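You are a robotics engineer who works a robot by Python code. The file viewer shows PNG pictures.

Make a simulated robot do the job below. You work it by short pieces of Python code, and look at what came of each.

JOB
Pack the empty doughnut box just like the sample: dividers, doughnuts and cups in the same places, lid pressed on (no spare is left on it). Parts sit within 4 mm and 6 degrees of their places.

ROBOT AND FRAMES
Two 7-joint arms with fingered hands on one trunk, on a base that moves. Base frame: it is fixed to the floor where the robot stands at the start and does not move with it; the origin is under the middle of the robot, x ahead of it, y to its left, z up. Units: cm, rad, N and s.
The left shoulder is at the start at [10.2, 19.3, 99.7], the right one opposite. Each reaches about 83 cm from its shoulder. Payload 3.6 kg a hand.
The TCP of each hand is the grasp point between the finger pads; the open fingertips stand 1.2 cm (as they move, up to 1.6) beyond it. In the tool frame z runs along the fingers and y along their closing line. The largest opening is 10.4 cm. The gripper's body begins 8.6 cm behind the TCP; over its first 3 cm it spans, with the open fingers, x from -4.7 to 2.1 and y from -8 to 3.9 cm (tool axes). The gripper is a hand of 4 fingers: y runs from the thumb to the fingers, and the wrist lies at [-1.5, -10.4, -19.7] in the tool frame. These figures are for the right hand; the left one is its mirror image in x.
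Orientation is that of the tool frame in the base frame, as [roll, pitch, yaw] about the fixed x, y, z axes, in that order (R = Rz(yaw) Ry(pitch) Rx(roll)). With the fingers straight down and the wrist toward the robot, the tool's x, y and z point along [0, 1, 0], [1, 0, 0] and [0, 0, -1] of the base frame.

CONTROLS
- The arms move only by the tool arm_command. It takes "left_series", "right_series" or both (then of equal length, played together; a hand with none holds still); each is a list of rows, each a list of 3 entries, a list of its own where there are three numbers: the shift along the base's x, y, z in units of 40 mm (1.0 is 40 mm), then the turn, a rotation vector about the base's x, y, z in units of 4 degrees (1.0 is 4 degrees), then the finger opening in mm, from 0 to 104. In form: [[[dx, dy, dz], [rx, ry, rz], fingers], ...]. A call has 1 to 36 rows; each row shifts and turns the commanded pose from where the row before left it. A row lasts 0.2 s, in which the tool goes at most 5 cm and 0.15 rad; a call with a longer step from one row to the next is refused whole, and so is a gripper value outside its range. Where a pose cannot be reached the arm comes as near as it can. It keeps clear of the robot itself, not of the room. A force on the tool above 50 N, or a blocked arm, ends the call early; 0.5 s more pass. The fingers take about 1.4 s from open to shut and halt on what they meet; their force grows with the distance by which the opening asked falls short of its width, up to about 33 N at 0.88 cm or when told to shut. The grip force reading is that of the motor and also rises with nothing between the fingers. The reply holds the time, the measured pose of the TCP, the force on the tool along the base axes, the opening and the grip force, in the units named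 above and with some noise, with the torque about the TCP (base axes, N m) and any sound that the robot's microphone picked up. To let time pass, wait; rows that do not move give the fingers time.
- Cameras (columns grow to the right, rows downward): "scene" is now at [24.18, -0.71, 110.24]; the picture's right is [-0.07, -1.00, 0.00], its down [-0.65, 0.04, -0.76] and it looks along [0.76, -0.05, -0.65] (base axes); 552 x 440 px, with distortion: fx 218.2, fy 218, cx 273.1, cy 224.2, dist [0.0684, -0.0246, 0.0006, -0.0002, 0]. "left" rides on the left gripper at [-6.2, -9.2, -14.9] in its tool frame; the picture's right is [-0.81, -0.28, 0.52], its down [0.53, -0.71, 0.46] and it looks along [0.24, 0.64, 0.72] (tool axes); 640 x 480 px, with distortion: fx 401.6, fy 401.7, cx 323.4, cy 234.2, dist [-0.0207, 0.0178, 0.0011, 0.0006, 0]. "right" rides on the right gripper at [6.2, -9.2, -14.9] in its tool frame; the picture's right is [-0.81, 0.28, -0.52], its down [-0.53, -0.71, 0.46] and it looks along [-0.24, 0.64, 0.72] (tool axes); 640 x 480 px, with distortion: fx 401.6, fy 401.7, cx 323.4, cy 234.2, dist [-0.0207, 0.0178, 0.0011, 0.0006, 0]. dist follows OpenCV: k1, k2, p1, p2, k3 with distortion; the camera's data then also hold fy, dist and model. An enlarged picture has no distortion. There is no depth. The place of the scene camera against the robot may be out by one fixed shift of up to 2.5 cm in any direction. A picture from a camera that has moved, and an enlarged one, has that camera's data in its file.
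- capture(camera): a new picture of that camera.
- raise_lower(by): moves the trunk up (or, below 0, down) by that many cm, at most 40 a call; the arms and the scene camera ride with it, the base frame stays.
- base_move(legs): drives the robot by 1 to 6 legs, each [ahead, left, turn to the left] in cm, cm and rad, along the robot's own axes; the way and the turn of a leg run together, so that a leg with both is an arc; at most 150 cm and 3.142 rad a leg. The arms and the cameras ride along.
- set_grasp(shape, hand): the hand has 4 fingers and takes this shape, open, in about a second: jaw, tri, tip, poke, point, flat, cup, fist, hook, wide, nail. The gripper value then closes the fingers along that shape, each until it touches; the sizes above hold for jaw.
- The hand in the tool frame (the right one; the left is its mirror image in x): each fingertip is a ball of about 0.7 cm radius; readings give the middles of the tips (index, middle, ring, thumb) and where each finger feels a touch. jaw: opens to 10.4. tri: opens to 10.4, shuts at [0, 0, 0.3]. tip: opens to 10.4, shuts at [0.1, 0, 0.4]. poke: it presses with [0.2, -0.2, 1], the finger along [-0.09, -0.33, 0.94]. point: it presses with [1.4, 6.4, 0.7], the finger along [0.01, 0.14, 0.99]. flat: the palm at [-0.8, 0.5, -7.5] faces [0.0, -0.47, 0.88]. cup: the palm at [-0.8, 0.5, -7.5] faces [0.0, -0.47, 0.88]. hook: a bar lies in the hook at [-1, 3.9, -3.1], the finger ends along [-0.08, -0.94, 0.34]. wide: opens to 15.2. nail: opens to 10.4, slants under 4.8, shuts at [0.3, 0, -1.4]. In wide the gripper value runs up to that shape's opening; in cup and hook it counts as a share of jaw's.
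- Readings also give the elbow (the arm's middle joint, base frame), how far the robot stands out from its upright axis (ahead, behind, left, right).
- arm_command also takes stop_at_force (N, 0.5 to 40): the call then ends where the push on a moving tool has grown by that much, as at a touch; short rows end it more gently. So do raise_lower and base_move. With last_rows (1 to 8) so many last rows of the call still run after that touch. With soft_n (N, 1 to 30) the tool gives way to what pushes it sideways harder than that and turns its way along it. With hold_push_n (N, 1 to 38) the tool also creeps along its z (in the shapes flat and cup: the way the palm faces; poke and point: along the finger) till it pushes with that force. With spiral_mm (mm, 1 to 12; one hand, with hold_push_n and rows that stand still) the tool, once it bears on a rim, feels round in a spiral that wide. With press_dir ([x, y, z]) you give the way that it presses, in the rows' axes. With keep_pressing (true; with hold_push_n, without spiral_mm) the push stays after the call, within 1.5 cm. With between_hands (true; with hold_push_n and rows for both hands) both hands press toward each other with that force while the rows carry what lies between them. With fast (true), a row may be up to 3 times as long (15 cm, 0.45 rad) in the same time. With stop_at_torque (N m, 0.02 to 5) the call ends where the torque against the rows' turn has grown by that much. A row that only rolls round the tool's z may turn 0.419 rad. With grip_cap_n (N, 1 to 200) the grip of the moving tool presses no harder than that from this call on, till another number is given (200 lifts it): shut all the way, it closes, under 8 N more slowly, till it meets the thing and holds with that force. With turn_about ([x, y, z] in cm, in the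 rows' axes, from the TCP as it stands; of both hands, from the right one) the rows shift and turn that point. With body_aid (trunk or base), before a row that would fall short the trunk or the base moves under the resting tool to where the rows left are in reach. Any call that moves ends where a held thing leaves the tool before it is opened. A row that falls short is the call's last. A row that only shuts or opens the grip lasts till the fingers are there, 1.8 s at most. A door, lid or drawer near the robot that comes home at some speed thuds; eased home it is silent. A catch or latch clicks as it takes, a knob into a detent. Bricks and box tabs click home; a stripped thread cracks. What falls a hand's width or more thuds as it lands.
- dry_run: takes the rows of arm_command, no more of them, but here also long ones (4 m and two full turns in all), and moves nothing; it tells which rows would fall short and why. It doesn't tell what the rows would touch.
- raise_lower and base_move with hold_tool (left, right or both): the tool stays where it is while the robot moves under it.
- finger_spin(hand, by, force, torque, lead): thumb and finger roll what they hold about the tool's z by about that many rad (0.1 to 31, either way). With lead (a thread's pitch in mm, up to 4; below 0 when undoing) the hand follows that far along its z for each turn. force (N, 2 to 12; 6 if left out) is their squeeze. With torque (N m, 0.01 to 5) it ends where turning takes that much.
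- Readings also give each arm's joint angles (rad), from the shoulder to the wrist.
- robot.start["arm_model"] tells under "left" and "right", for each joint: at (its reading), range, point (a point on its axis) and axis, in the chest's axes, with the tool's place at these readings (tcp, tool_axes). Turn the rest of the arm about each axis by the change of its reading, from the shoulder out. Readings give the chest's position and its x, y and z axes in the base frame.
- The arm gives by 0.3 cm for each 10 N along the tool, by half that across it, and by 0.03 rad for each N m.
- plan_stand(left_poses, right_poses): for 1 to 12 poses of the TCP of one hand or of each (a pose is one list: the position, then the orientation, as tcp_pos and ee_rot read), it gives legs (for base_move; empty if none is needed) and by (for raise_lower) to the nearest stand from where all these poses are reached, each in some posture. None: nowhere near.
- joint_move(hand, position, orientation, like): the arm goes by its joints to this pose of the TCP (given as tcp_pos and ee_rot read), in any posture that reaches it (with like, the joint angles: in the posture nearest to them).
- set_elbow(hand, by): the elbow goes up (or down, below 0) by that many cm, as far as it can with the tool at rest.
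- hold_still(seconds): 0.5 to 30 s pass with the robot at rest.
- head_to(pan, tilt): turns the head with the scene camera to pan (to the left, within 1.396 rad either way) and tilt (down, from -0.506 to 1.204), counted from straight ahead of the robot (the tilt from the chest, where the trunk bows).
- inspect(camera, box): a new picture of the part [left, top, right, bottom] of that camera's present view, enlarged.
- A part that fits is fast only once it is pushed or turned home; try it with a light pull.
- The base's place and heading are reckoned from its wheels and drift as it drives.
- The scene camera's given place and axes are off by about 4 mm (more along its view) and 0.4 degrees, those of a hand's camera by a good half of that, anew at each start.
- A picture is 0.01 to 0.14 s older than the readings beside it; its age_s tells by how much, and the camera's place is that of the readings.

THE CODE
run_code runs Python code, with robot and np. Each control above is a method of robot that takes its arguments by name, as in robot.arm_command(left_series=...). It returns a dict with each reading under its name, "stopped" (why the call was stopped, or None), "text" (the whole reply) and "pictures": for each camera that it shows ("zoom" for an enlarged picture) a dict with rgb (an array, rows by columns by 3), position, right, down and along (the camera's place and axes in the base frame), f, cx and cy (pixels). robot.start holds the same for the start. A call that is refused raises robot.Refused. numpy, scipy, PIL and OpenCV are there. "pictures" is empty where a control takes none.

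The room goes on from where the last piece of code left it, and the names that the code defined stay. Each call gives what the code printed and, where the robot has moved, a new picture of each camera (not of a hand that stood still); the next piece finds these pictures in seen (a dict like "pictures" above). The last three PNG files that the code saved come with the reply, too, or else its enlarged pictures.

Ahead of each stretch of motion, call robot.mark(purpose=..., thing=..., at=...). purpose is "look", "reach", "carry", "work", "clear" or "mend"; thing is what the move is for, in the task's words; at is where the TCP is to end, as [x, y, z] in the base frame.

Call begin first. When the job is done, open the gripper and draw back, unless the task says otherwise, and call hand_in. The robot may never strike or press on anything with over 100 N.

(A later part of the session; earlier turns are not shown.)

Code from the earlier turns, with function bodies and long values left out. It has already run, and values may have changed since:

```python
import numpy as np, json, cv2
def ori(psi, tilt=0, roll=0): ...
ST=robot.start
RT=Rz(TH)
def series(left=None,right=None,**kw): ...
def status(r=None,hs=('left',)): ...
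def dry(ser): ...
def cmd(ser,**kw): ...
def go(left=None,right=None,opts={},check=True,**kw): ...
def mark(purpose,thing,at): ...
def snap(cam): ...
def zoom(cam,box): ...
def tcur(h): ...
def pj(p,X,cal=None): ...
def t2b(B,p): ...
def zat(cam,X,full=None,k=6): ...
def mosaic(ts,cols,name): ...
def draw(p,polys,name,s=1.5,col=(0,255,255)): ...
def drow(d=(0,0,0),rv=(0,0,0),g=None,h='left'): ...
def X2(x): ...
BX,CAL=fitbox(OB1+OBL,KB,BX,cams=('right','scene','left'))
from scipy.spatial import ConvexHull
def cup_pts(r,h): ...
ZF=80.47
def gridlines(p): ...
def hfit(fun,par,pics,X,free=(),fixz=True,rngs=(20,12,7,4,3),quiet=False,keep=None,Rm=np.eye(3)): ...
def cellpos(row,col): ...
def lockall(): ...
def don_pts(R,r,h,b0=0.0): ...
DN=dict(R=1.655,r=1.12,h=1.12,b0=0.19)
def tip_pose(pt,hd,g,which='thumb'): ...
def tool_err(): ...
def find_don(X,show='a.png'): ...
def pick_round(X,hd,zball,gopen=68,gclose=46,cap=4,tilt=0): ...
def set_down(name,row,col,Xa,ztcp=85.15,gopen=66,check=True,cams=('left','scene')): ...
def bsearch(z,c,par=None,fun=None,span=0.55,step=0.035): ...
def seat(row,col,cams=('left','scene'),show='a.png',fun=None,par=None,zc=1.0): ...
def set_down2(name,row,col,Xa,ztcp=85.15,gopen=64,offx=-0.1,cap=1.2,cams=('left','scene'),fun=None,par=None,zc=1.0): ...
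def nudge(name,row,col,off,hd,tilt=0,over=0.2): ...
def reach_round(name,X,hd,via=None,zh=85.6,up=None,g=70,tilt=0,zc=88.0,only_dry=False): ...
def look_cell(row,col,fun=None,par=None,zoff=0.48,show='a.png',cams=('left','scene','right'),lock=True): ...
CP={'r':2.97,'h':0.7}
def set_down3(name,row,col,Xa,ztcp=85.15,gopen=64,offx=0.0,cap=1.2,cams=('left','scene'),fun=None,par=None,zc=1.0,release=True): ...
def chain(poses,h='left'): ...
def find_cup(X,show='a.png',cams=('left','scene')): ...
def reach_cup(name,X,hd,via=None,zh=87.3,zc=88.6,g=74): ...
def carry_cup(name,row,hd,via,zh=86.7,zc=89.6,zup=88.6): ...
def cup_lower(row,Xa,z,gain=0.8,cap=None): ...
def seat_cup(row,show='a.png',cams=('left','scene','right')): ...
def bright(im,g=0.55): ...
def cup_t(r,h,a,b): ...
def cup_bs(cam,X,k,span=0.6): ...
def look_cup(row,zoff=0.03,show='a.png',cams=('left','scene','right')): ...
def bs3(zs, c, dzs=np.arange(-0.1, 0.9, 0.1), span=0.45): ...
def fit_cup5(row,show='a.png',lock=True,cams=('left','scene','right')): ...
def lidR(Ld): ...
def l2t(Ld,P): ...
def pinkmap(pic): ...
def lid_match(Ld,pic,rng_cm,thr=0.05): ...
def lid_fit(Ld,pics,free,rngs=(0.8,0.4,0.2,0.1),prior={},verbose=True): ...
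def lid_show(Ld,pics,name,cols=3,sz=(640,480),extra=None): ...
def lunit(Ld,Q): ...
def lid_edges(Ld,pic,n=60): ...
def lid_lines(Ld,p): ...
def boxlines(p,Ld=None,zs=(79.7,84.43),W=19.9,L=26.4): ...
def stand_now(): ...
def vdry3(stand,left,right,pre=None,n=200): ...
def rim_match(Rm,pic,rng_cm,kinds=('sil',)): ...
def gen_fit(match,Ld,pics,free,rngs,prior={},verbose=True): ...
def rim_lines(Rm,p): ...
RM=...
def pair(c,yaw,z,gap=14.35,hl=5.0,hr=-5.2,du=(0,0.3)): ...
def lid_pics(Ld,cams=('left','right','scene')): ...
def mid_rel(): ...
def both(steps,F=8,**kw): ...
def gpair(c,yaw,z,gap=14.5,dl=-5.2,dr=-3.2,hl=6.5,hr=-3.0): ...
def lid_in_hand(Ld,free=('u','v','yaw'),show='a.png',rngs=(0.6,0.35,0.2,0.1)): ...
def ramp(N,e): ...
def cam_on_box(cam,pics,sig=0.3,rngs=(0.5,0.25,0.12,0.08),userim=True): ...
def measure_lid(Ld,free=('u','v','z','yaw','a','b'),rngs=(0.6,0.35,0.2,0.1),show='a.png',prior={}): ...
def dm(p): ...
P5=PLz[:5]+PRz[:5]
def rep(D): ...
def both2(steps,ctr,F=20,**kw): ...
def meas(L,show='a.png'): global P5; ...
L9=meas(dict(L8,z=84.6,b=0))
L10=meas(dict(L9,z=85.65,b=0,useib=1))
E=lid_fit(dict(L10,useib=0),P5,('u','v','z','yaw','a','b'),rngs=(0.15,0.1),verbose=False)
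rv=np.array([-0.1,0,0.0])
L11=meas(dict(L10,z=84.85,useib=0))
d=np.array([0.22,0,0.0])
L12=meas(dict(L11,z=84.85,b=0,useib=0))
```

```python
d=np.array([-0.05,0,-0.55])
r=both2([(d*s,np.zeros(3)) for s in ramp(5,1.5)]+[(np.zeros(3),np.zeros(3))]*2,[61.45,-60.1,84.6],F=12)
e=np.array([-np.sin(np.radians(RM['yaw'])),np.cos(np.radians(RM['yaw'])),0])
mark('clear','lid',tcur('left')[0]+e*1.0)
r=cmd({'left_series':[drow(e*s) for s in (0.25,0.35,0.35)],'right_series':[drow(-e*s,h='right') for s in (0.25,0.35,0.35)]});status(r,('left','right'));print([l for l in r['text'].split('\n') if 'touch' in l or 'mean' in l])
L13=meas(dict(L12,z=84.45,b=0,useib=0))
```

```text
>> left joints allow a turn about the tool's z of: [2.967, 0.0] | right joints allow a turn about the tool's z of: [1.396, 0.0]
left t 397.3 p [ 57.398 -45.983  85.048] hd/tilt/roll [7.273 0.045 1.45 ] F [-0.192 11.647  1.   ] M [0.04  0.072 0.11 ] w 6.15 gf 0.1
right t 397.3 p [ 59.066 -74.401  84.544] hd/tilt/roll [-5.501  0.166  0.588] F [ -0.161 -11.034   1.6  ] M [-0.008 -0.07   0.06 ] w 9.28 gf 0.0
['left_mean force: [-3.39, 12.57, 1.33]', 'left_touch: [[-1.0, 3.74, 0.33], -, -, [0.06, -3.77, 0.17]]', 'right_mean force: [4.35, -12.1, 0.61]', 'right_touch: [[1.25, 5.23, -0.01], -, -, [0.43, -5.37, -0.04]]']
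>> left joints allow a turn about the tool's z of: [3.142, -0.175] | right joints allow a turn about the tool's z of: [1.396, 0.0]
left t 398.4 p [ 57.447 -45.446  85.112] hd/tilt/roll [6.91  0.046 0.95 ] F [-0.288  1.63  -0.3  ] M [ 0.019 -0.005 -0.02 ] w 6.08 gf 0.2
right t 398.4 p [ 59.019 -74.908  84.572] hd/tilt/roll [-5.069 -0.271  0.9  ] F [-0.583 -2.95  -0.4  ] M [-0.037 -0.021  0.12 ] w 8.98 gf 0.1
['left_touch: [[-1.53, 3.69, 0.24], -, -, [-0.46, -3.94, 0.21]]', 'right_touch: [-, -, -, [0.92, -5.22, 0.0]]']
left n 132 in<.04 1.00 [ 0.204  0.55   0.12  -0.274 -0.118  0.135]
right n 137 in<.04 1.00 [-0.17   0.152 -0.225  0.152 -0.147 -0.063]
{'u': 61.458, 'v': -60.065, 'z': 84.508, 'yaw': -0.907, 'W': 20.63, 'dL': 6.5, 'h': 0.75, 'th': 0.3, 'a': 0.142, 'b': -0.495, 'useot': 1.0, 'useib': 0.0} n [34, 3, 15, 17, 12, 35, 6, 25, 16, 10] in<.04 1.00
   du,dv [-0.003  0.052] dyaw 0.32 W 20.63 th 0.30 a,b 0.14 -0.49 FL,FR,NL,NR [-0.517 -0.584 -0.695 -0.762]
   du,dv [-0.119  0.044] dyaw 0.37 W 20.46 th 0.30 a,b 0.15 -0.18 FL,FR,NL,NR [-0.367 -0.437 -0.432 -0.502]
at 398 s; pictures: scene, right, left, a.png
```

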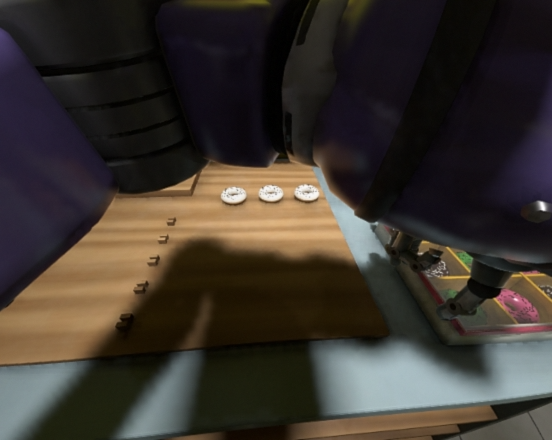

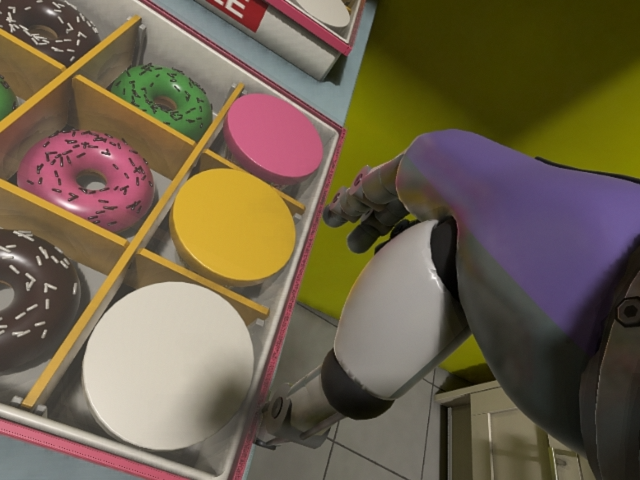

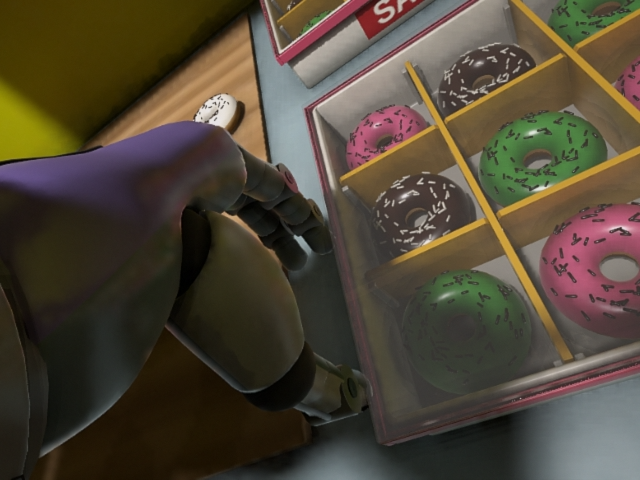

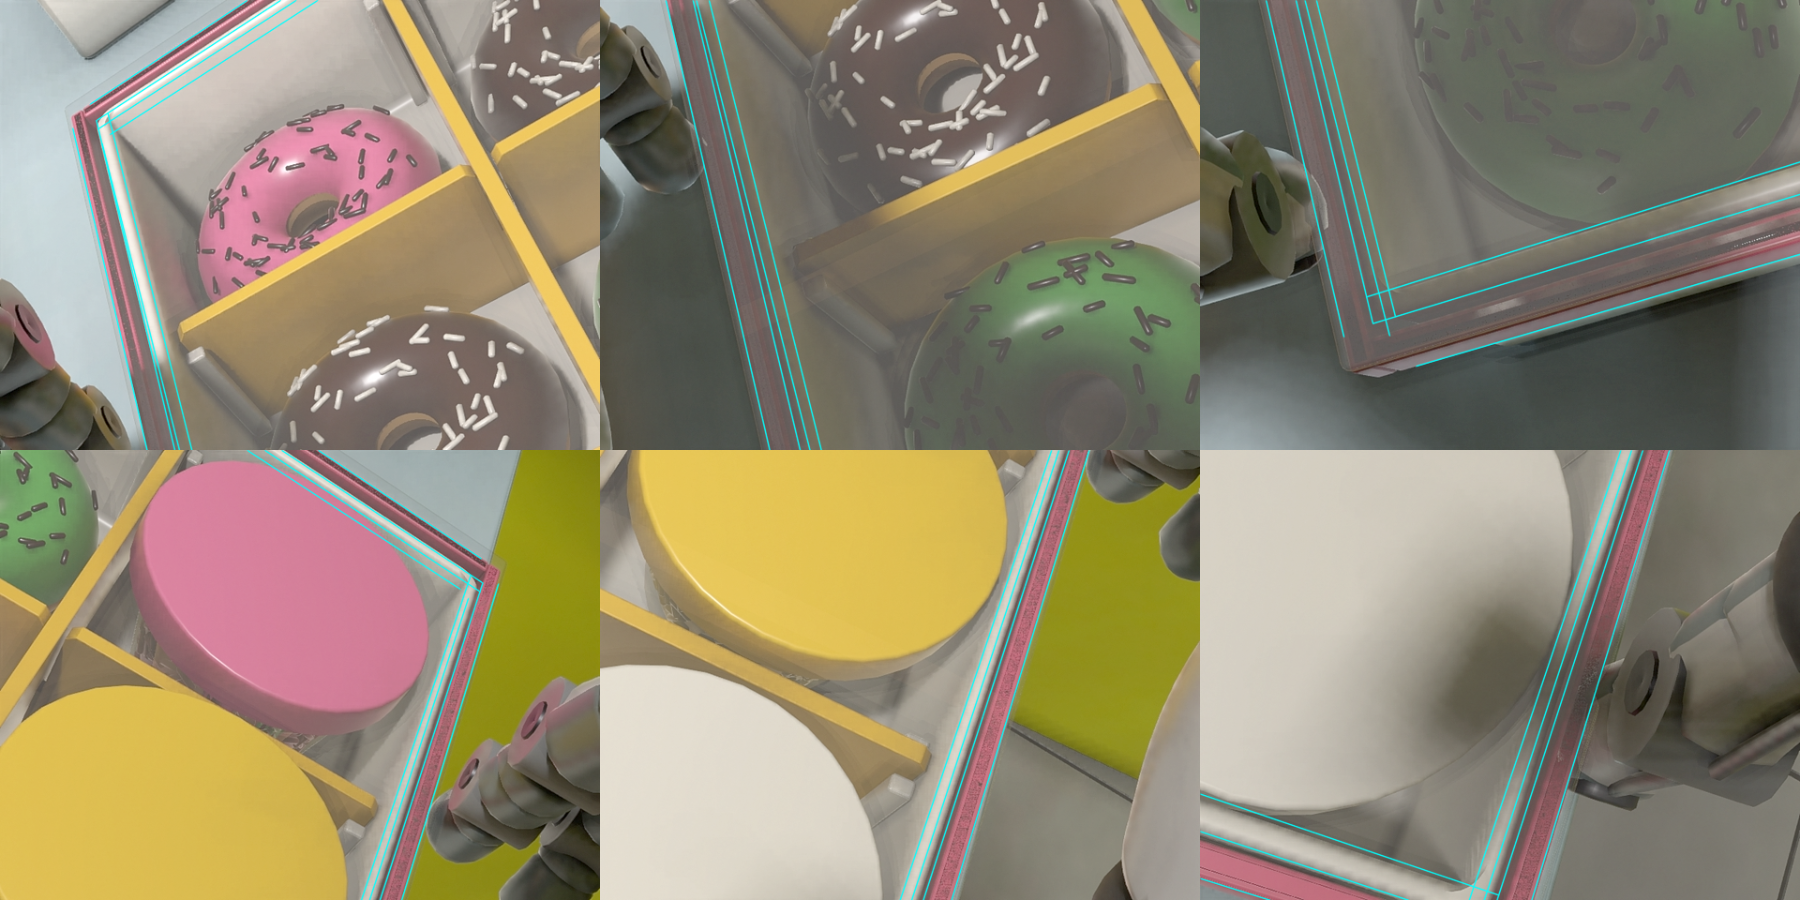

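```python
pl_,Rl=tcur('left');pr_,Rr=tcur('right');c=np.array([RM['u'],RM['v'],0])
qL=c+10.8*e+[0,0,86.25];qR=c-10.2*e+[0,0,86.25]
WL=[(pl_+0.75*e,Rl,62,0.3),((pl_+0.75*e)*[1,1,0]+[0,0,86.9],Rl,62,0.8),(qL+[0,0,0.65],ori(2),60,0.6),(qL,ori(2),60)]
WR=[(pr_-0.75*e,Rr,95,0.3),((pr_-0.75*e)*[1,1,0]+[0,0,86.9],Rr,95,0.8),(qR+[0,0,0.65],ori(-5),60,0.6),(qR,ori(-5),60)]
mark('work','lid',qL-[0,0,0.4])
go(WL,WR,v=1.0,w=0.05,ease=1.5)
r=cmd({'left_series':[drow()]*10,'right_series':[drow(h='right')]*10},hold_push_n=22);status(r,('left','right'));print(r['text'])
```

```text
>> left joints allow a turn about the tool's z of: [2.443, 0.0] | right joints allow a turn about the tool's z of: [1.222, -0.175]
left t 401.1 p [ 61.71  -49.275  86.044] hd/tilt/roll [ 2.015 -0.002  0.134] F [-0.669  0.593 -1.4  ] M [-0.01   0.003  0.02 ] w 6.09 gf 0.0
right t 401.1 p [ 61.227 -70.487  86.201] hd/tilt/roll [-5.355 -0.215  0.319] F [ 0.669 -0.593  0.5  ] M [-0.032 -0.002 -0.01 ] w 6.06 gf 0.0
>> left joints allow a turn about the tool's z of: [2.618, 0.0] | right joints allow a turn about the tool's z of: [1.222, -0.175] | heard: snap
left t 403.6 p [ 61.715 -49.229  85.952] hd/tilt/roll [ 2.14   0.412 -0.233] F [-0.485 -1.423 23.5  ] M [ 0.1    0.025 -0.04 ] w 6.04 gf 0.1
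right t 403.6 p [ 61.428 -70.504  85.99 ] hd/tilt/roll [-5.281  0.494  0.094] F [-0.821 -2.679 22.4  ] M [-0.008  0.126  0.04 ] w 6.01 gf 0.1
time: 403.6
left_tcp_pos: [72.35, -31.74, 85.94]
left_ee_rot: [3.134, 0.01, 1.871]
left_wrist_force: [-0.1, -1.5, 23.5]
left_mean force: [0.72, -0.93, 19.4]
left_moment: [0.09, 0.05, -0.04]
left_grip_width: 6.04
left_finger_force: 0.1
left_shape: tri
left_fingertips: [[-0.94, 3.73, 0.45], [0.8, 3.73, 0.41], [2.51, -0.67, -5.66], [0.02, -3.84, 0.34]]
left_touch: [-, [1.19, 3.67, 1.22], -, [-0.36, -4.27, 1.15]]
left_joint angles: [2.539, -0.333, -1.602, 1.513, 1.243, -1.658, 1.88]
left_elbow: [59.38, -4.41, 108.18]
right_tcp_pos: [77.43, -52.15, 85.94]
right_ee_rot: [3.134, -0.003, 1.741]
right_wrist_force: [-0.1, -2.8, 22.4]
right_mean force: [0.48, -1.16, 18.72]
right_moment: [-0.04, 0.12, 0.04]
right_grip_width: 6.01
right_finger_force: 0.1
right_shape: jaw
right_fingertips: [[0.68, 3.69, 0.41], [-1.11, 3.64, 0.38], [-2.79, 3.84, -0.04], [-0.03, -3.84, 0.29]]
right_touch: [[0.95, 4.0, 1.23], [-0.97, 3.6, 1.19], -, [0.42, -4.28, 1.07]]
right_joint angles: [1.96, 1.866, -1.148, 2.11, -1.66, 1.054, -2.735]
right_elbow: [41.37, -67.09, 102.37]
left joints allow a turn about the tool's z of: [2.618, 0.0]
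right joints allow a turn about the tool's z of: [1.222, -0.175]
trunk travel left (down, up): [-22.4, 31.2]
robot x, y, heading: [24.46, -20.15, 0.247]
stands out: [50.2, 29.6, 26.2, 56.6]
chest position: [32.77, -17.71, 100.61]
chest axes: [[0.762, 0.1955, -0.6174], [-0.2496, 0.9684, -0.0014], [0.5976, 0.1551, 0.7866]]
head pan, tilt: [-0.068, 0.707]
heard: snap
at 404 s; pictures: scene, right, left
```

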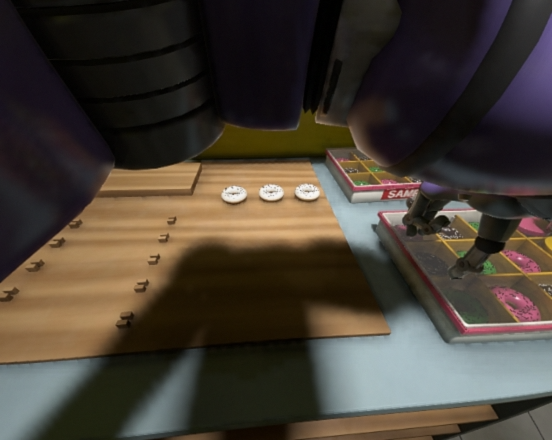

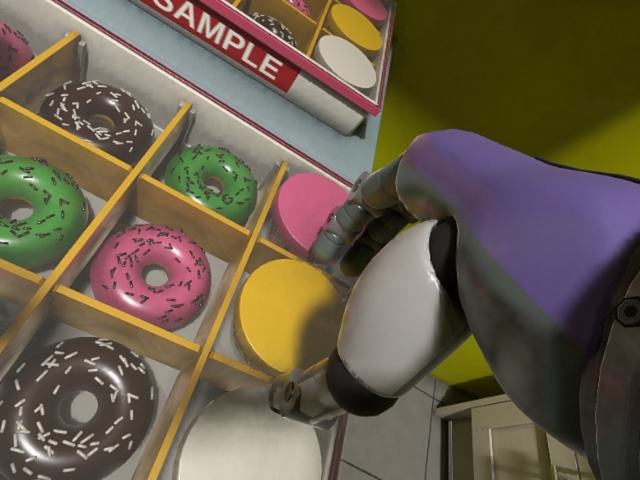

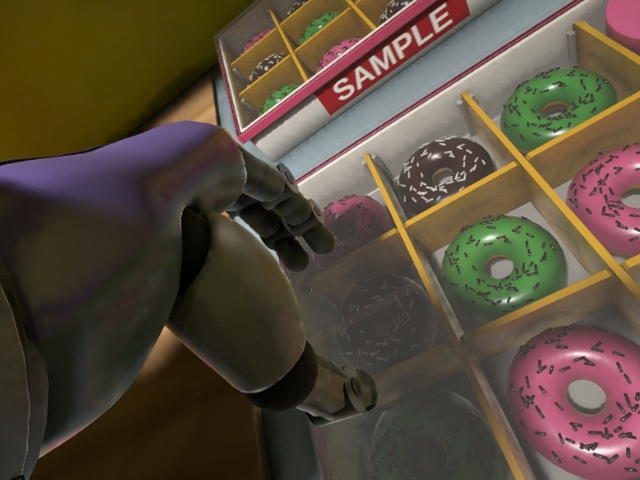

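```python
pl_,Rl=tcur('left');pr_,Rr=tcur('right')
gL=c+15.0*e+[0,0,84.5];gR=c-14.85*e+[0,0,84.5]
WL=[(pl_+[0,0,1.3],Rl,60,0.5),(gL+[0,0,2.7],ori(5.3),60,0.7),(gL,ori(5.3),60)]
WR=[(pr_+[0,0,1.3],Rr,60,0.5),(gR+[0,0,2.7],ori(-6.2),60,0.7),(gR,ori(-6.2),60)]
mark('reach','lid',gL)
ser=series(WL,WR,v=1.0,w=0.05,ease=1.5);print(len(ser['left_series']),dry(ser))
for h in ('left','right'):
    p,_=tcur(h);print(h,np.round([p+RT.T@(4*np.sum([r_[0] for r_ in ser[h+'_series'][:i+1]],0)) for i in range(len(ser[h+'_series']))],2)[:,1:].tolist())
r=cmd({'left_series':[drow()],'right_series':[drow(h='right')]}) if False else None
print([ (k,ST[k]) for k in ('left_wrist_force','right_wrist_force')]);z=snap('left');print([ (k,ST[k]) for k in ('left_wrist_force','right_wrist_force')])
```

```text
10 every row is in reach
left [[-49.23, 86.25], [-49.12, 87.11], [-48.28, 87.24], [-47.39, 87.23], [-46.51, 87.22], [-45.63, 87.19], [-45.12, 86.56], [-45.12, 85.68], [-45.12, 84.79], [-45.12, 84.5]]
right [[-70.5, 86.3], [-70.65, 87.18], [-71.55, 87.27], [-72.48, 87.25], [-73.4, 87.23], [-74.32, 87.21], [-74.95, 86.66], [-74.96, 85.73], [-74.96, 84.81], [-74.96, 84.5]]
[('left_wrist_force', [-0.1, -1.5, 23.5]), ('right_wrist_force', [-0.1, -2.8, 22.4])]
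[('left_wrist_force', [-0.1, -1.5, 23.5]), ('right_wrist_force', [-0.1, -2.8, 22.4])]
at 404 s; pictures: scene
```

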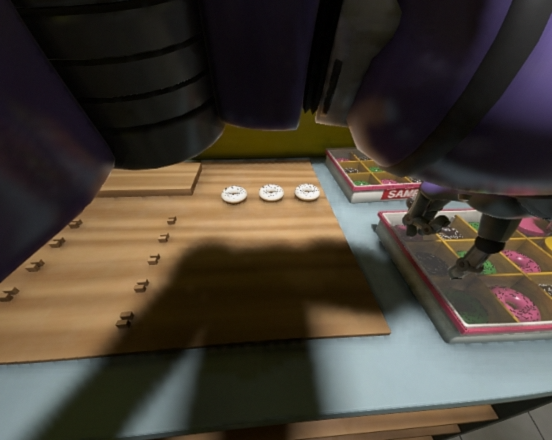

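```python
go([(pl_+[0,0,1.6],Rl,60,0.5),(gL+[0,0,2.9],ori(5.3),60,0.6),(gL+[0,0,2.0],ori(5.3),60)],[(pr_+[0,0,1.6],Rr,60,0.5),(gR+[0,0,2.9],ori(-6.2),60,0.6),(gR+[0,0,2.0],ori(-6.2),60)],v=1.0,w=0.05,ease=1.5)
go([(gL,ori(5.3),60)],[(gR,ori(-6.2),60)],opts=dict(stop_at_force=3),v=0.5,w=0.05,ease=1)
print([l for l in ST['text'].split('\n') if 'touch' in l])
```

```text
>> left joints allow a turn about the tool's z of: [2.967, -0.349] | right joints allow a turn about the tool's z of: [1.396, 0.0]
left t 405.9 p [ 61.799 -45.201  85.442] hd/tilt/roll [ 4.628 -0.121  0.011] F [-0.071  0.122  0.3  ] M [ 0.01  -0.003 -0.04 ] w 6.02 gf 0.0
right t 405.9 p [ 60.893 -74.896  85.273] hd/tilt/roll [-5.922 -0.407  0.017] F [0.316 0.019 1.   ] M [-0.01   0.003 -0.01 ] w 6.08 gf 0.1
>> left joints allow a turn about the tool's z of: [2.967, -0.349] | right joints allow a turn about the tool's z of: [1.396, 0.0]
left t 406.9 p [ 61.876 -45.131  84.496] hd/tilt/roll [ 5.801 -0.236  0.034] F [-0.097  0.026  0.   ] M [0.015 0.017 0.01 ] w 6.02 gf 0.0
right t 406.9 p [ 61.193 -74.966  84.591] hd/tilt/roll [-6.457  0.062 -0.007] F [-0.188 -1.088 -0.2  ] M [-0.012  0.034 -0.01 ] w 6.07 gf 0.1
[]
at 407 s; pictures: scene, right, left
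```

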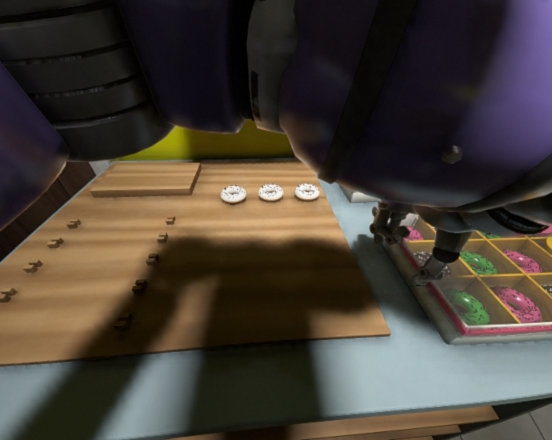

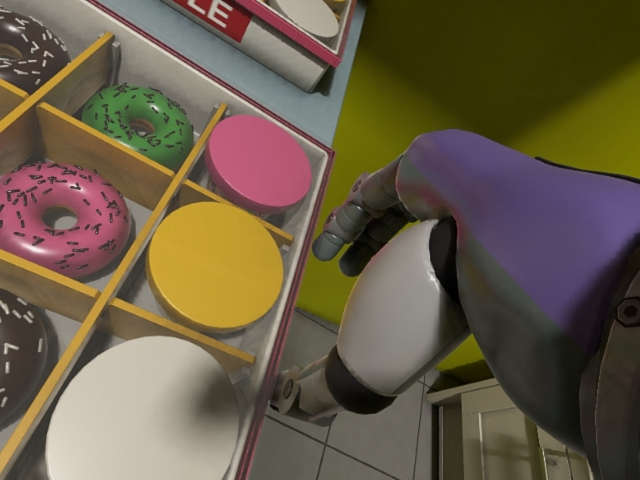

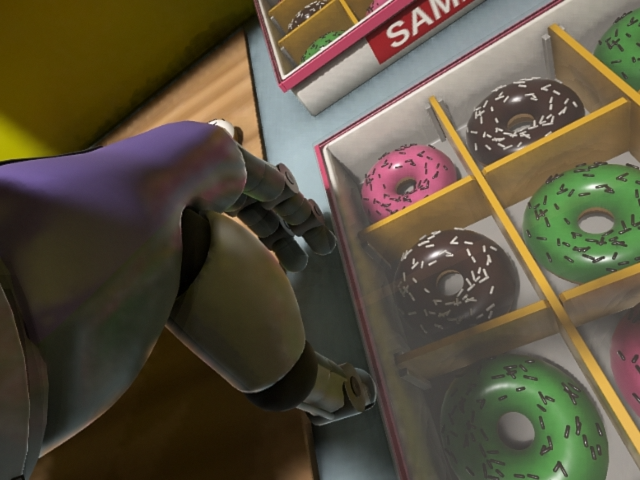

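```python
mark('work','lid',tcur('left')[0]+[0,-0.6,0.15])
r=both([[0,0,0]]*7,F=10)
z0=(tcur('left')[0][2],tcur('right')[0][2])
r=both([[0,0,0.06],[0,0,0.07]]+[[0,0,0]]*4,F=10)
print(tcur('left')[0][2]-z0[0],tcur('right')[0][2]-z0[1])
```

```text
>> left joints allow a turn about the tool's z of: [2.967, -0.349] | right joints allow a turn about the tool's z of: [1.396, 0.0]
left t 408.8 p [ 61.833 -45.655  84.404] hd/tilt/roll [ 5.941 -0.086  0.255] F [ 0.032 10.551  1.4  ] M [-0.039  0.01   0.02 ] w 6.2 gf 0.0
right t 408.8 p [ 61.019 -74.46   84.605] hd/tilt/roll [-6.581 -0.041 -0.2  ] F [  0.032 -11.086  -0.3  ] M [-0.002  0.032  0.09 ] w 6.07 gf 0.1
['left_mean force: [-1.57, 5.53, 0.11]', 'left_touch: [[-1.39, 3.87, -0.08], -, -, [-0.37, -4.0, -0.2]]', 'right_mean force: [1.68, -6.53, -0.36]', 'right_touch: [[1.12, 3.85, 0.14], -, -, [0.26, -3.87, -0.01]]']
>> left joints allow a turn about the tool's z of: [2.967, -0.349] | right joints allow a turn about the tool's z of: [1.396, 0.0]
left t 410.6 p [ 62.086 -45.649  84.485] hd/tilt/roll [ 6.082 -0.216  0.82 ] F [ 1.41  10.286 -1.4  ] M [-0.008  0.085  0.09 ] w 5.53 gf 0.4
right t 410.6 p [ 61.099 -74.426  84.627] hd/tilt/roll [-6.285  0.006 -0.24 ] F [-1.253 -8.154 -1.2  ] M [-0.024 -0.014  0.21 ] w 6.04 gf 0.2
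['left_mean force: [-0.33, 9.3, -0.8]', 'left_touch: [[-1.24, 3.79, 0.06], -, -, [-0.15, -3.56, -0.09]]', 'right_mean force: [1.53, -9.15, -1.44]', 'right_touch: [[1.23, 3.75, 0.05], -, -, [0.67, -4.03, 0.07]]']
0.08153285907813768 0.021786435488380107
at 411 s; pictures: scene, right, left
```

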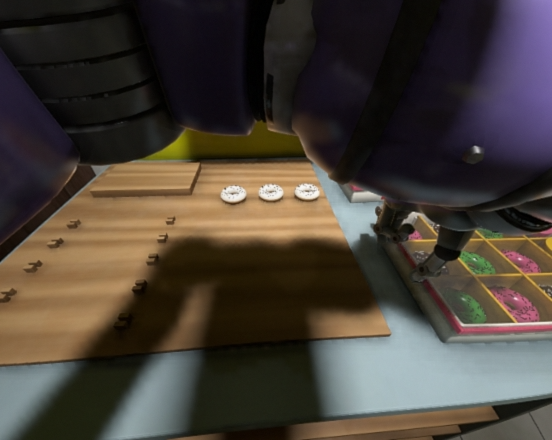

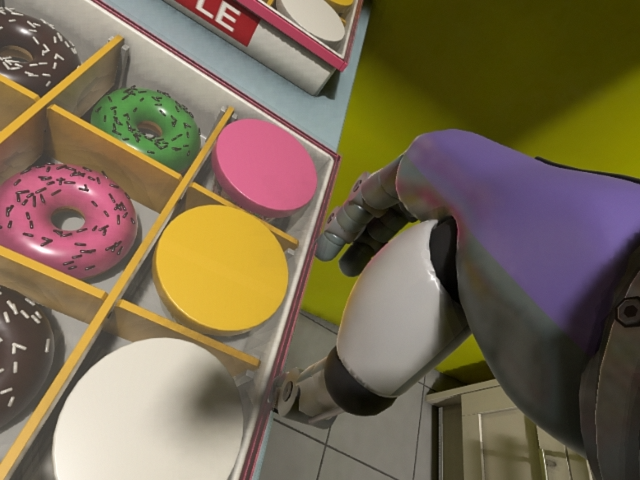

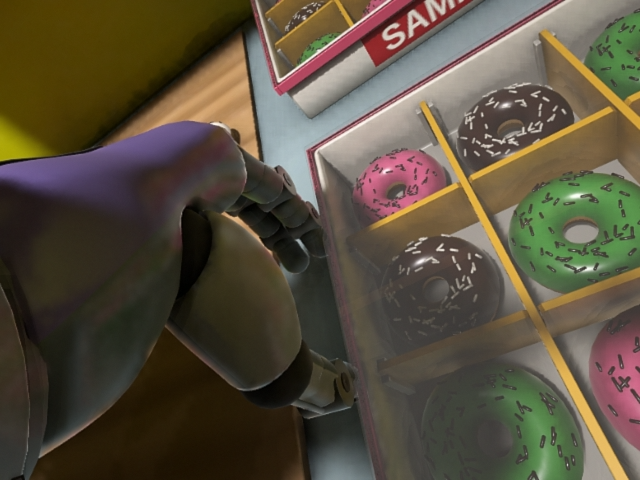

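```python
r=both([[0,0,0.05],[0,0,0.05]]+[[0,0,0]]*4,F=10)
print(tcur('left')[0][2]-z0[0],tcur('right')[0][2]-z0[1])
Z=[zoom('left',[280,110,440,230]),zoom('right',[220,110,380,230])]
mosaic([bright(z['rgb'],0.8) for z in Z],2,'a.png')
```

```text
>> left joints allow a turn about the tool's z of: [2.793, -0.349] | right joints allow a turn about the tool's z of: [1.396, 0.0]
left t 412.1 p [ 62.07  -45.764  84.598] hd/tilt/roll [ 6.056 -0.155  0.663] F [ 1.365 10.505 -3.9  ] M [0.04  0.072 0.1  ] w 5.61 gf 0.7
right t 412.1 p [ 61.088 -74.431  84.657] hd/tilt/roll [-6.281  0.042 -0.278] F [ -0.856 -10.537  -2.4  ] M [-0.012 -0.007  0.24 ] w 6.02 gf 0.1
['left_mean force: [-0.89, 10.31, -2.29]', 'left_touch: [[-1.2, 3.85, 0.04], -, -, [-0.16, -3.53, -0.14]]', 'right_mean force: [1.0, -9.72, -2.32]', 'right_touch: [[1.18, 3.74, 0.06], -, -, [0.51, -3.88, 0.13]]']
0.19376334636694992 0.0517403531388112
at 412 s; pictures: scene, a.png
```

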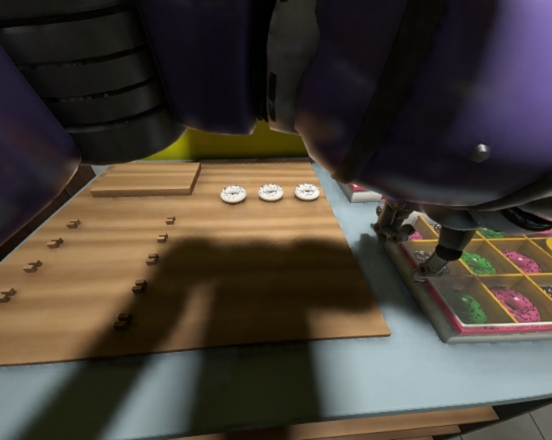

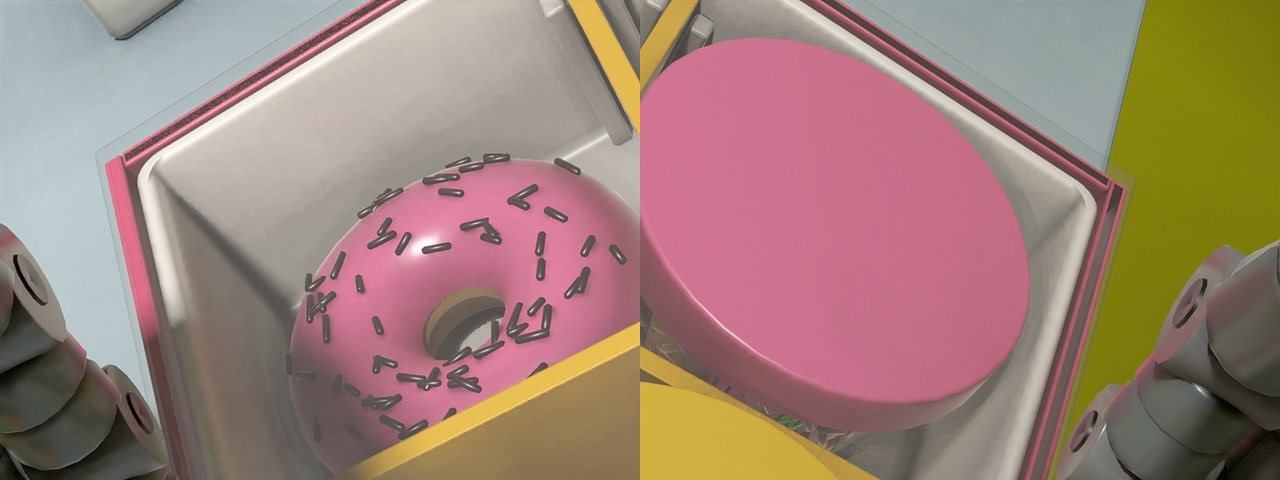

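```python
r=both([[0,0,-0.1],[0,0,-0.1]],F=8)
pl_,Rl=tcur('left');pr_,Rr=tcur('right')
eL=np.array([69,-14,93.]);eR=np.array([59,-80,94.])
mark('clear','lid',eL)
r=cmd({'left_series':[drow(e*s) for s in (0.3,0.5,0.6)],'right_series':[drow(-e*s,h='right') for s in (0.3,0.5,0.6)]});status(r,('left','right'));print([l for l in r['text'].split('\n') if 'touch' in l])
pl_,Rl=tcur('left');pr_,Rr=tcur('right')
go([(pl_+e*1.5+[0,0,4.5],Rl,70,3),(np.array([68,-30,92.]),ori(0),80,8),(eL,ori(0),85)],[(pr_-e*1.2+[0,0,4.5],Rr,70,3),(eR,ori(-12),85)],v=3.0,w=0.1,ease=2.5)
```

```text
>> left joints allow a turn about the tool's z of: [2.967, -0.349] | right joints allow a turn about the tool's z of: [1.396, 0.0]
left t 413.0 p [ 61.985 -45.744  84.381] hd/tilt/roll [ 6.063 -0.187  0.744] F [1.241 8.881 0.1  ] M [0.001 0.041 0.08 ] w 5.61 gf 0.6
right t 413.0 p [ 61.074 -74.475  84.527] hd/tilt/roll [-6.373  0.131 -0.33 ] F [-0.996 -8.74  -0.1  ] M [ 0.017 -0.015  0.23 ] w 6.01 gf 0.2
['left_touch: [[-1.17, 3.77, -0.03], -, -, [-0.23, -3.65, -0.16]]', 'right_touch: [[1.23, 3.76, 0.12], -, -, [0.66, -3.91, 0.07]]']
>> left joints allow a turn about the tool's z of: [2.967, -0.349] | right joints allow a turn about the tool's z of: [1.396, 0.0]
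left t 414.1 p [ 61.892 -44.454  84.487] hd/tilt/roll [ 5.748 -0.166  0.309] F [0.471 0.599 0.2  ] M [ 0.014 -0.024 -0.01 ] w 5.92 gf 0.1
right t 414.1 p [ 61.043 -75.532  84.563] hd/tilt/roll [-6.575  0.112  0.046] F [0.11  0.799 0.3  ] M [-0.022 -0.004 -0.03 ] w 5.97 gf 0.0
[]
>> left joints allow a turn about the tool's z of: [3.84, -2.094] | right joints allow a turn about the tool's z of: [1.047, 0.0]
left t 417.4 p [ 69.035 -13.983  93.066] hd/tilt/roll [-0.152  0.09  -0.262] F [ 0.843 -0.33  -0.2  ] M [-0.005 -0.019  0.   ] w 8.37 gf 0.0
right t 417.4 p [ 59.013 -80.073  93.956] hd/tilt/roll [-11.835  -0.033   0.084] F [-0.134  0.657  0.2  ] M [-0.036  0.02  -0.04 ] w 8.53 gf 0.1
at 417 s; pictures: scene, right, left
```

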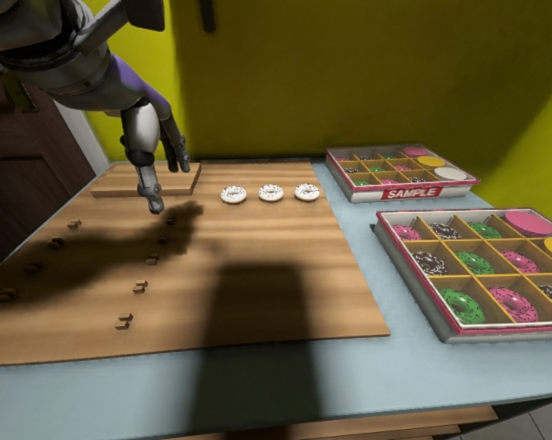

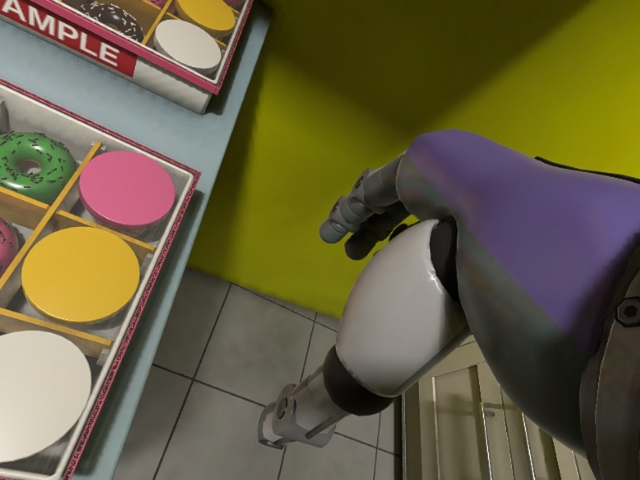

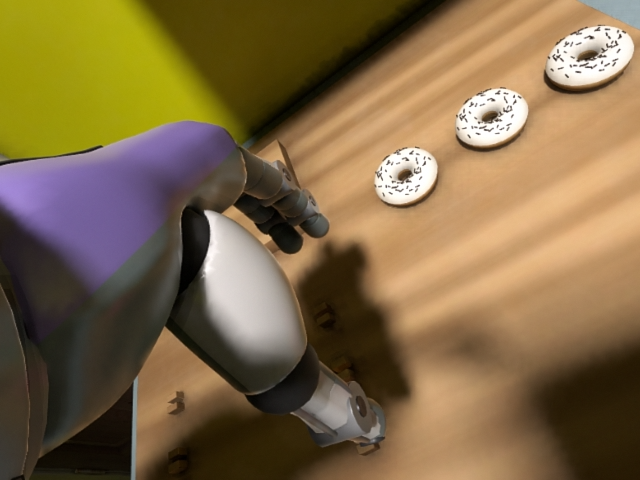

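```python
zs_=[zoom('scene',[372,200,472,280]),zoom('scene',[451,200,551,280]),zoom('scene',[415,265,551,350])]
zr_=[zoom('right',[0,90,210,250]),zoom('right',[0,220,210,380]),zoom('right',[0,320,210,480])]
cam_on_box('scene',zs_,sig=0.5,rngs=(1.0,0.6,0.3,0.15,0.08),userim=False);cam_on_box('right',zr_,sig=0.3,rngs=(0.6,0.3,0.15,0.08),userim=False)
for rw in ('far','mid','near'):
    for col in (1,2,3):
        c_=cellpos(rw,col)*[1,1,0]+[0,0,ZF+1.0];z=zat('scene',c_,k=6);X=bsearch(z,c_,span=0.45,step=0.03);print(rw,col,(t2b(BX,X)-t2b(BX,c_))[:2])
    c_=cellpos(rw,4)*[1,1,0]+[0,0,84.37];z=zat('right',c_,k=3);X=bsearch(z,c_,CP,cup_pts,span=0.4,step=0.02);print(rw,4,(t2b(BX,X)-t2b(BX,c_))[:2])
Lf=lid_fit(dict(L13,z=84.45,a=0,b=0,useib=0),zs_+zr_,('u','v','z','yaw','a','b'),rngs=(0.3,0.15,0.1));rep(Lf)
za=zoom('scene',[315,135,551,350])
mosaic([cv2.resize(bright(za['rgb'],0.8),(900,800)),cv2.resize(bright(zoom('right',[0,0,360,480])['rgb'],0.8),(900,800))],2,'a.png')
```

```text
scene n 263 in<.04 1.00 [ 0.328  0.233 -0.061 -0.306  0.247  0.721]
right n 98 in<.04 1.00 [ 0.096  0.129 -0.191 -0.246 -0.111  0.34 ]
far 1 [-0.092  0.088]
far 2 [0.06  0.001]
far 3 [ 0.307 -0.293]
far 4 [0.138 0.083]
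mid 1 [-0.03  -0.001]
mid 2 [-0.031  0.029]
mid 3 [-0.061  0.029]
mid 4 [ 0.001 -0.06 ]
near 1 [ 0.092 -0.088]
near 2 [ 0.153 -0.117]
near 3 [0.23  0.455]
near 4 [-0.159 -0.063]
{'u': 61.439, 'v': -60.037, 'z': 84.506, 'yaw': -1.005, 'W': 20.63, 'dL': 6.5, 'h': 0.75, 'th': 0.3, 'a': 0.074, 'b': 0.087, 'useot': 1.0, 'useib': 0.0} n [77, 42, 45, 46, 32, 23] in<.04 1.00
   du,dv [-0.022  0.08 ] dyaw 0.22 W 20.63 th 0.30 a,b 0.07 0.09 FL,FR,NL,NR [-0.639 -0.674 -0.608 -0.643]
at 417 s; pictures: a.png
```

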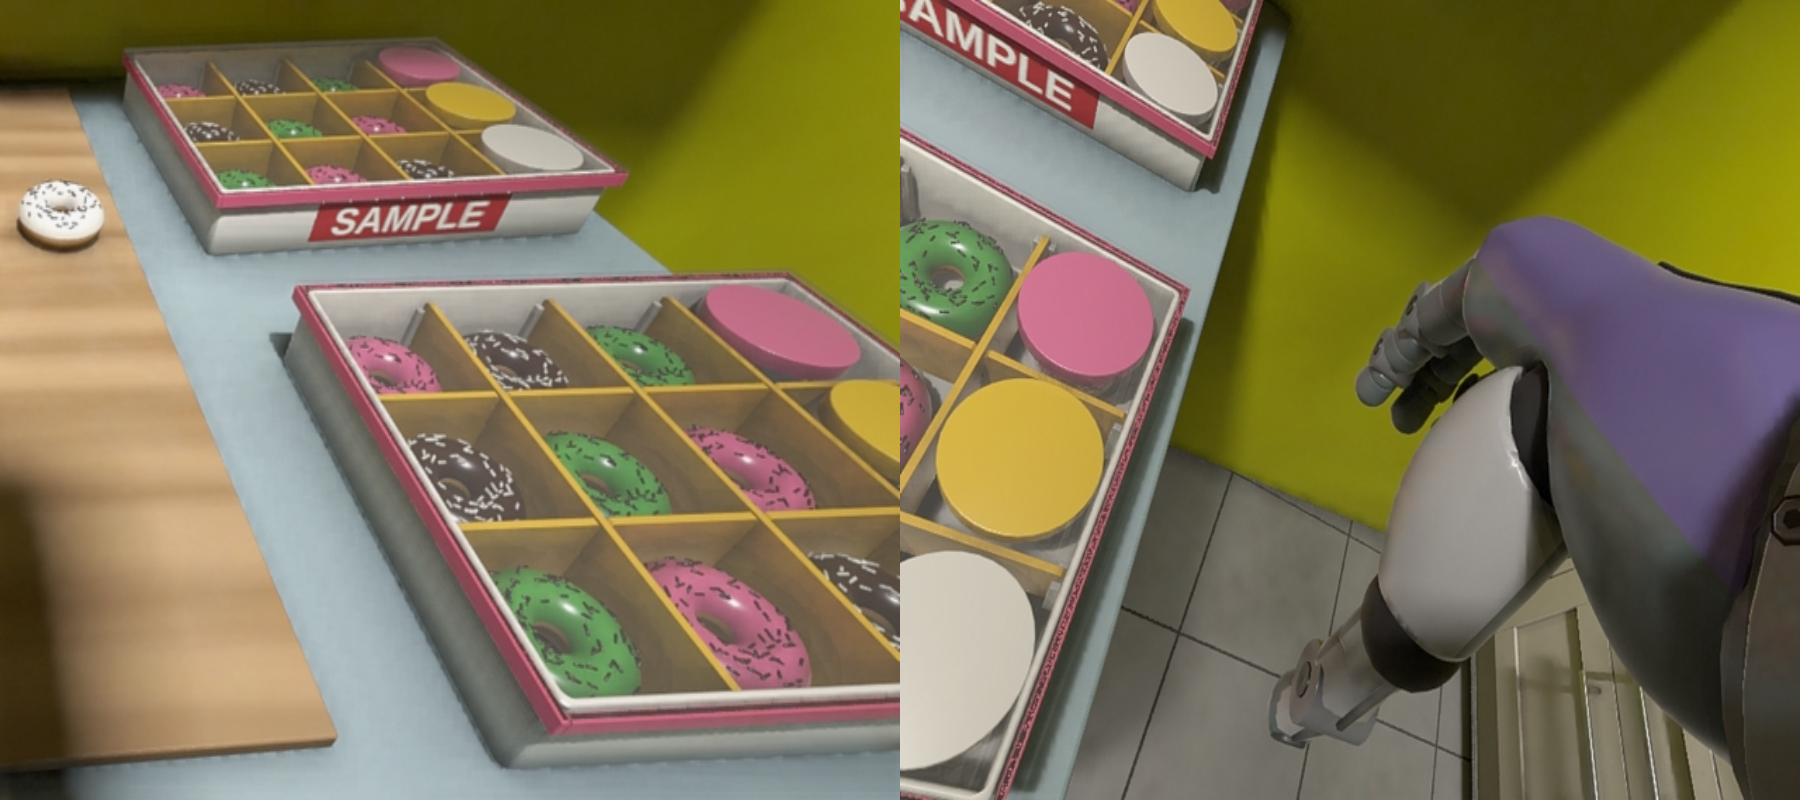

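```python
c_=cellpos('far',3)*[1,1,0]+[0,0,ZF+1.0];z=zat('right',c_,k=4);zs=zat('scene',c_,k=6)
X=bsearch(z,c_,span=0.45,step=0.02);print('far 3 right',(t2b(BX,X)-t2b(BX,c_))[:2])
Xj,_=hfit(don_pts,DN,[z,zs],X,rngs=(4,3));print('joint',(t2b(BX,Xj)-t2b(BX,c_))[:2])
ts=[]
for p in (z,zs):
    uv=pj(p,don_pts(**DN)+X);hv=ConvexHull(uv).vertices;ts.append(cv2.resize(draw(p,[uv[np.r_[hv,hv[0]]]]+gridlines(p),None,1),(640,480)))
calnow={k:v.copy() for k,v in CAL.items()}
cam_on_box('right',P5[5:],sig=0.3,rngs=(0.6,0.3,0.15,0.08),userim=False)
c3=cellpos('near',3)*[1,1,0]+[0,0,ZF+1.0]
for p in (P5[9],):
    X3=bsearch(p,c3,span=0.45,step=0.02);print('near 3 (right cam, lid on rim)',(t2b(BX,X3)-t2b(BX,c3))[:2])
    uv=pj(p,don_pts(**DN)+X3);hv=ConvexHull(uv).vertices;ts.append(cv2.resize(draw(p,[uv[np.r_[hv,hv[0]]]]+gridlines(p),None,1),(640,480)))
for p in (P5[6],):
    X3=bsearch(p,c_,span=0.45,step=0.02);print('far 3 (right cam, lid on rim)',(t2b(BX,X3)-t2b(BX,c_))[:2])
    uv=pj(p,don_pts(**DN)+X3);hv=ConvexHull(uv).vertices;ts.append(cv2.resize(draw(p,[uv[np.r_[hv,hv[0]]]]+gridlines(p),None,1),(640,480)))
CAL.update(calnow)
zn=zat('scene',c3,k=6);uv=pj(zn,don_pts(**DN)+c3+[0.1,0.07,0]);hv=ConvexHull(uv).vertices;ts.append(cv2.resize(draw(zn,[uv[np.r_[hv,hv[0]]]]+gridlines(zn),None,1),(640,480)))
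mosaic(ts,3,'a.png')
```

```text
far 3 right [ 0.155 -0.207]
[ 68.111 -63.703  81.47 ] {'R': 1.655, 'r': 1.12, 'h': 1.12, 'b0': 0.19} n 95 in<1.5 0.89
joint [ 0.177 -0.234]
right n 90 in<.04 1.00 [-0.187  0.178 -0.22   0.072 -0.196 -0.062]
near 3 (right cam, lid on rim) [ 0.24  -0.445]
far 3 (right cam, lid on rim) [ 0.153 -0.147]
at 417 s; pictures: a.png
```

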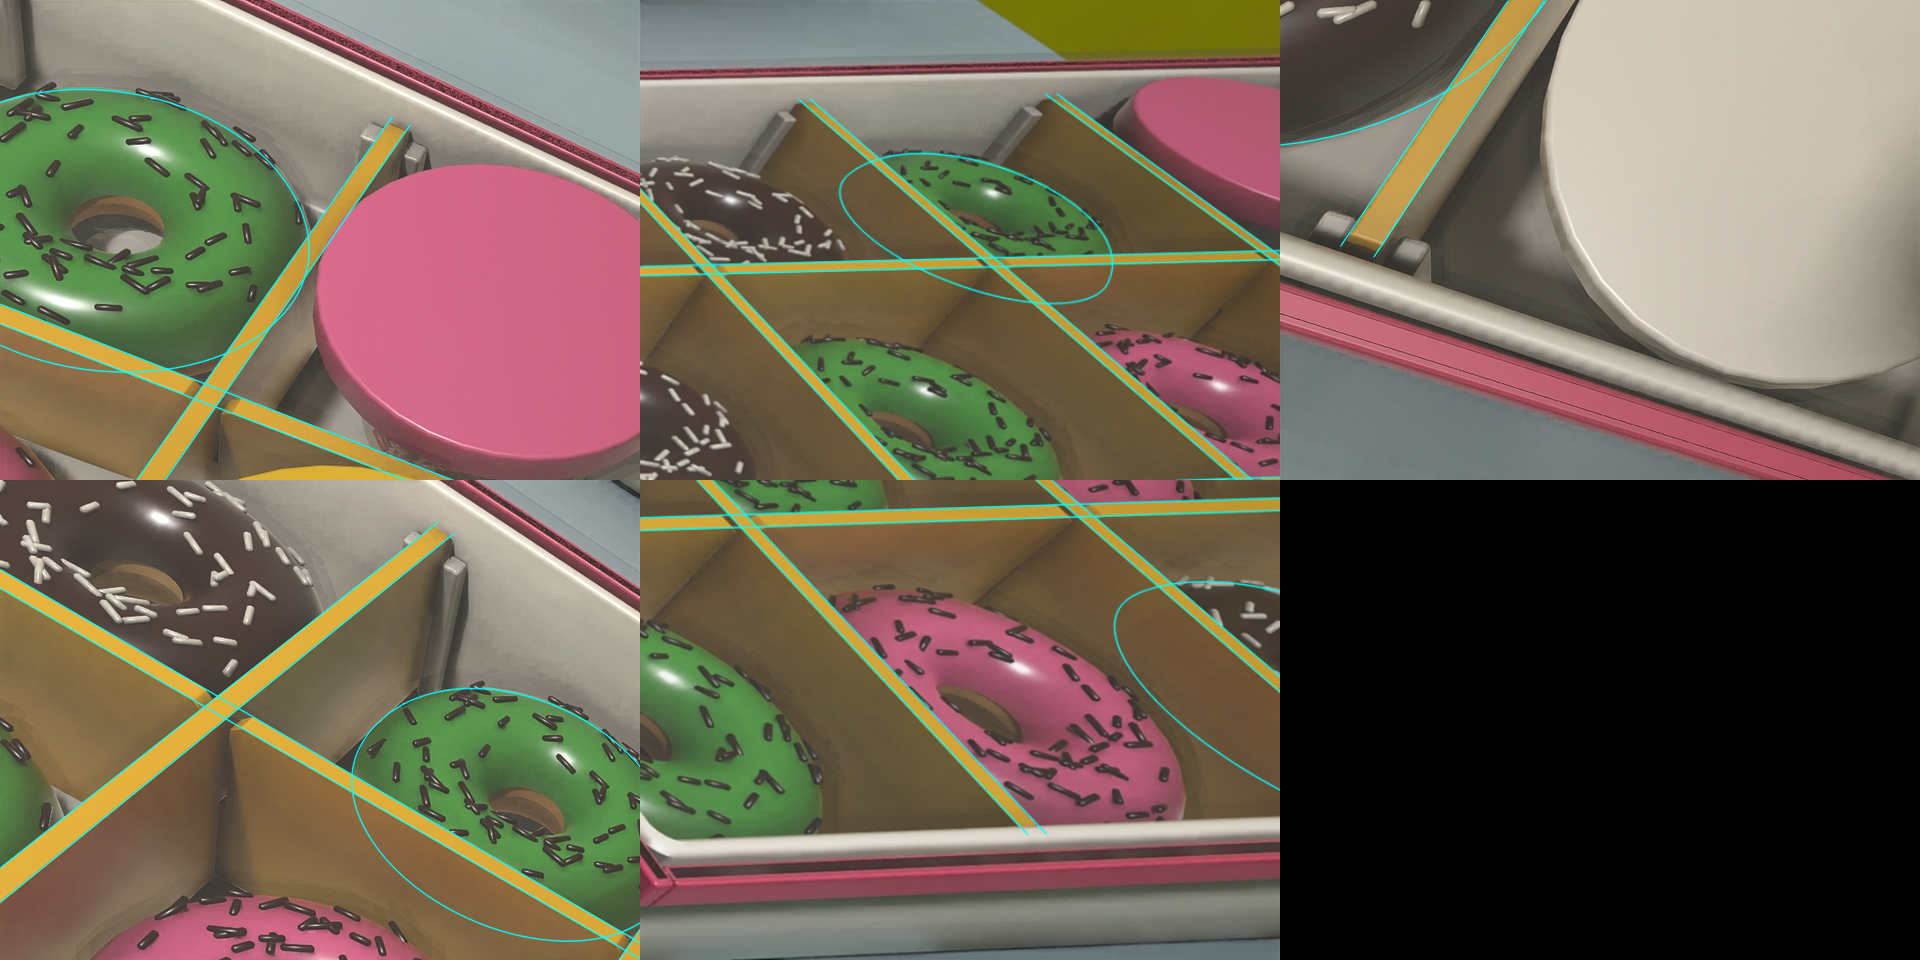

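Request:
hand_in()

```text
Handed in.
```

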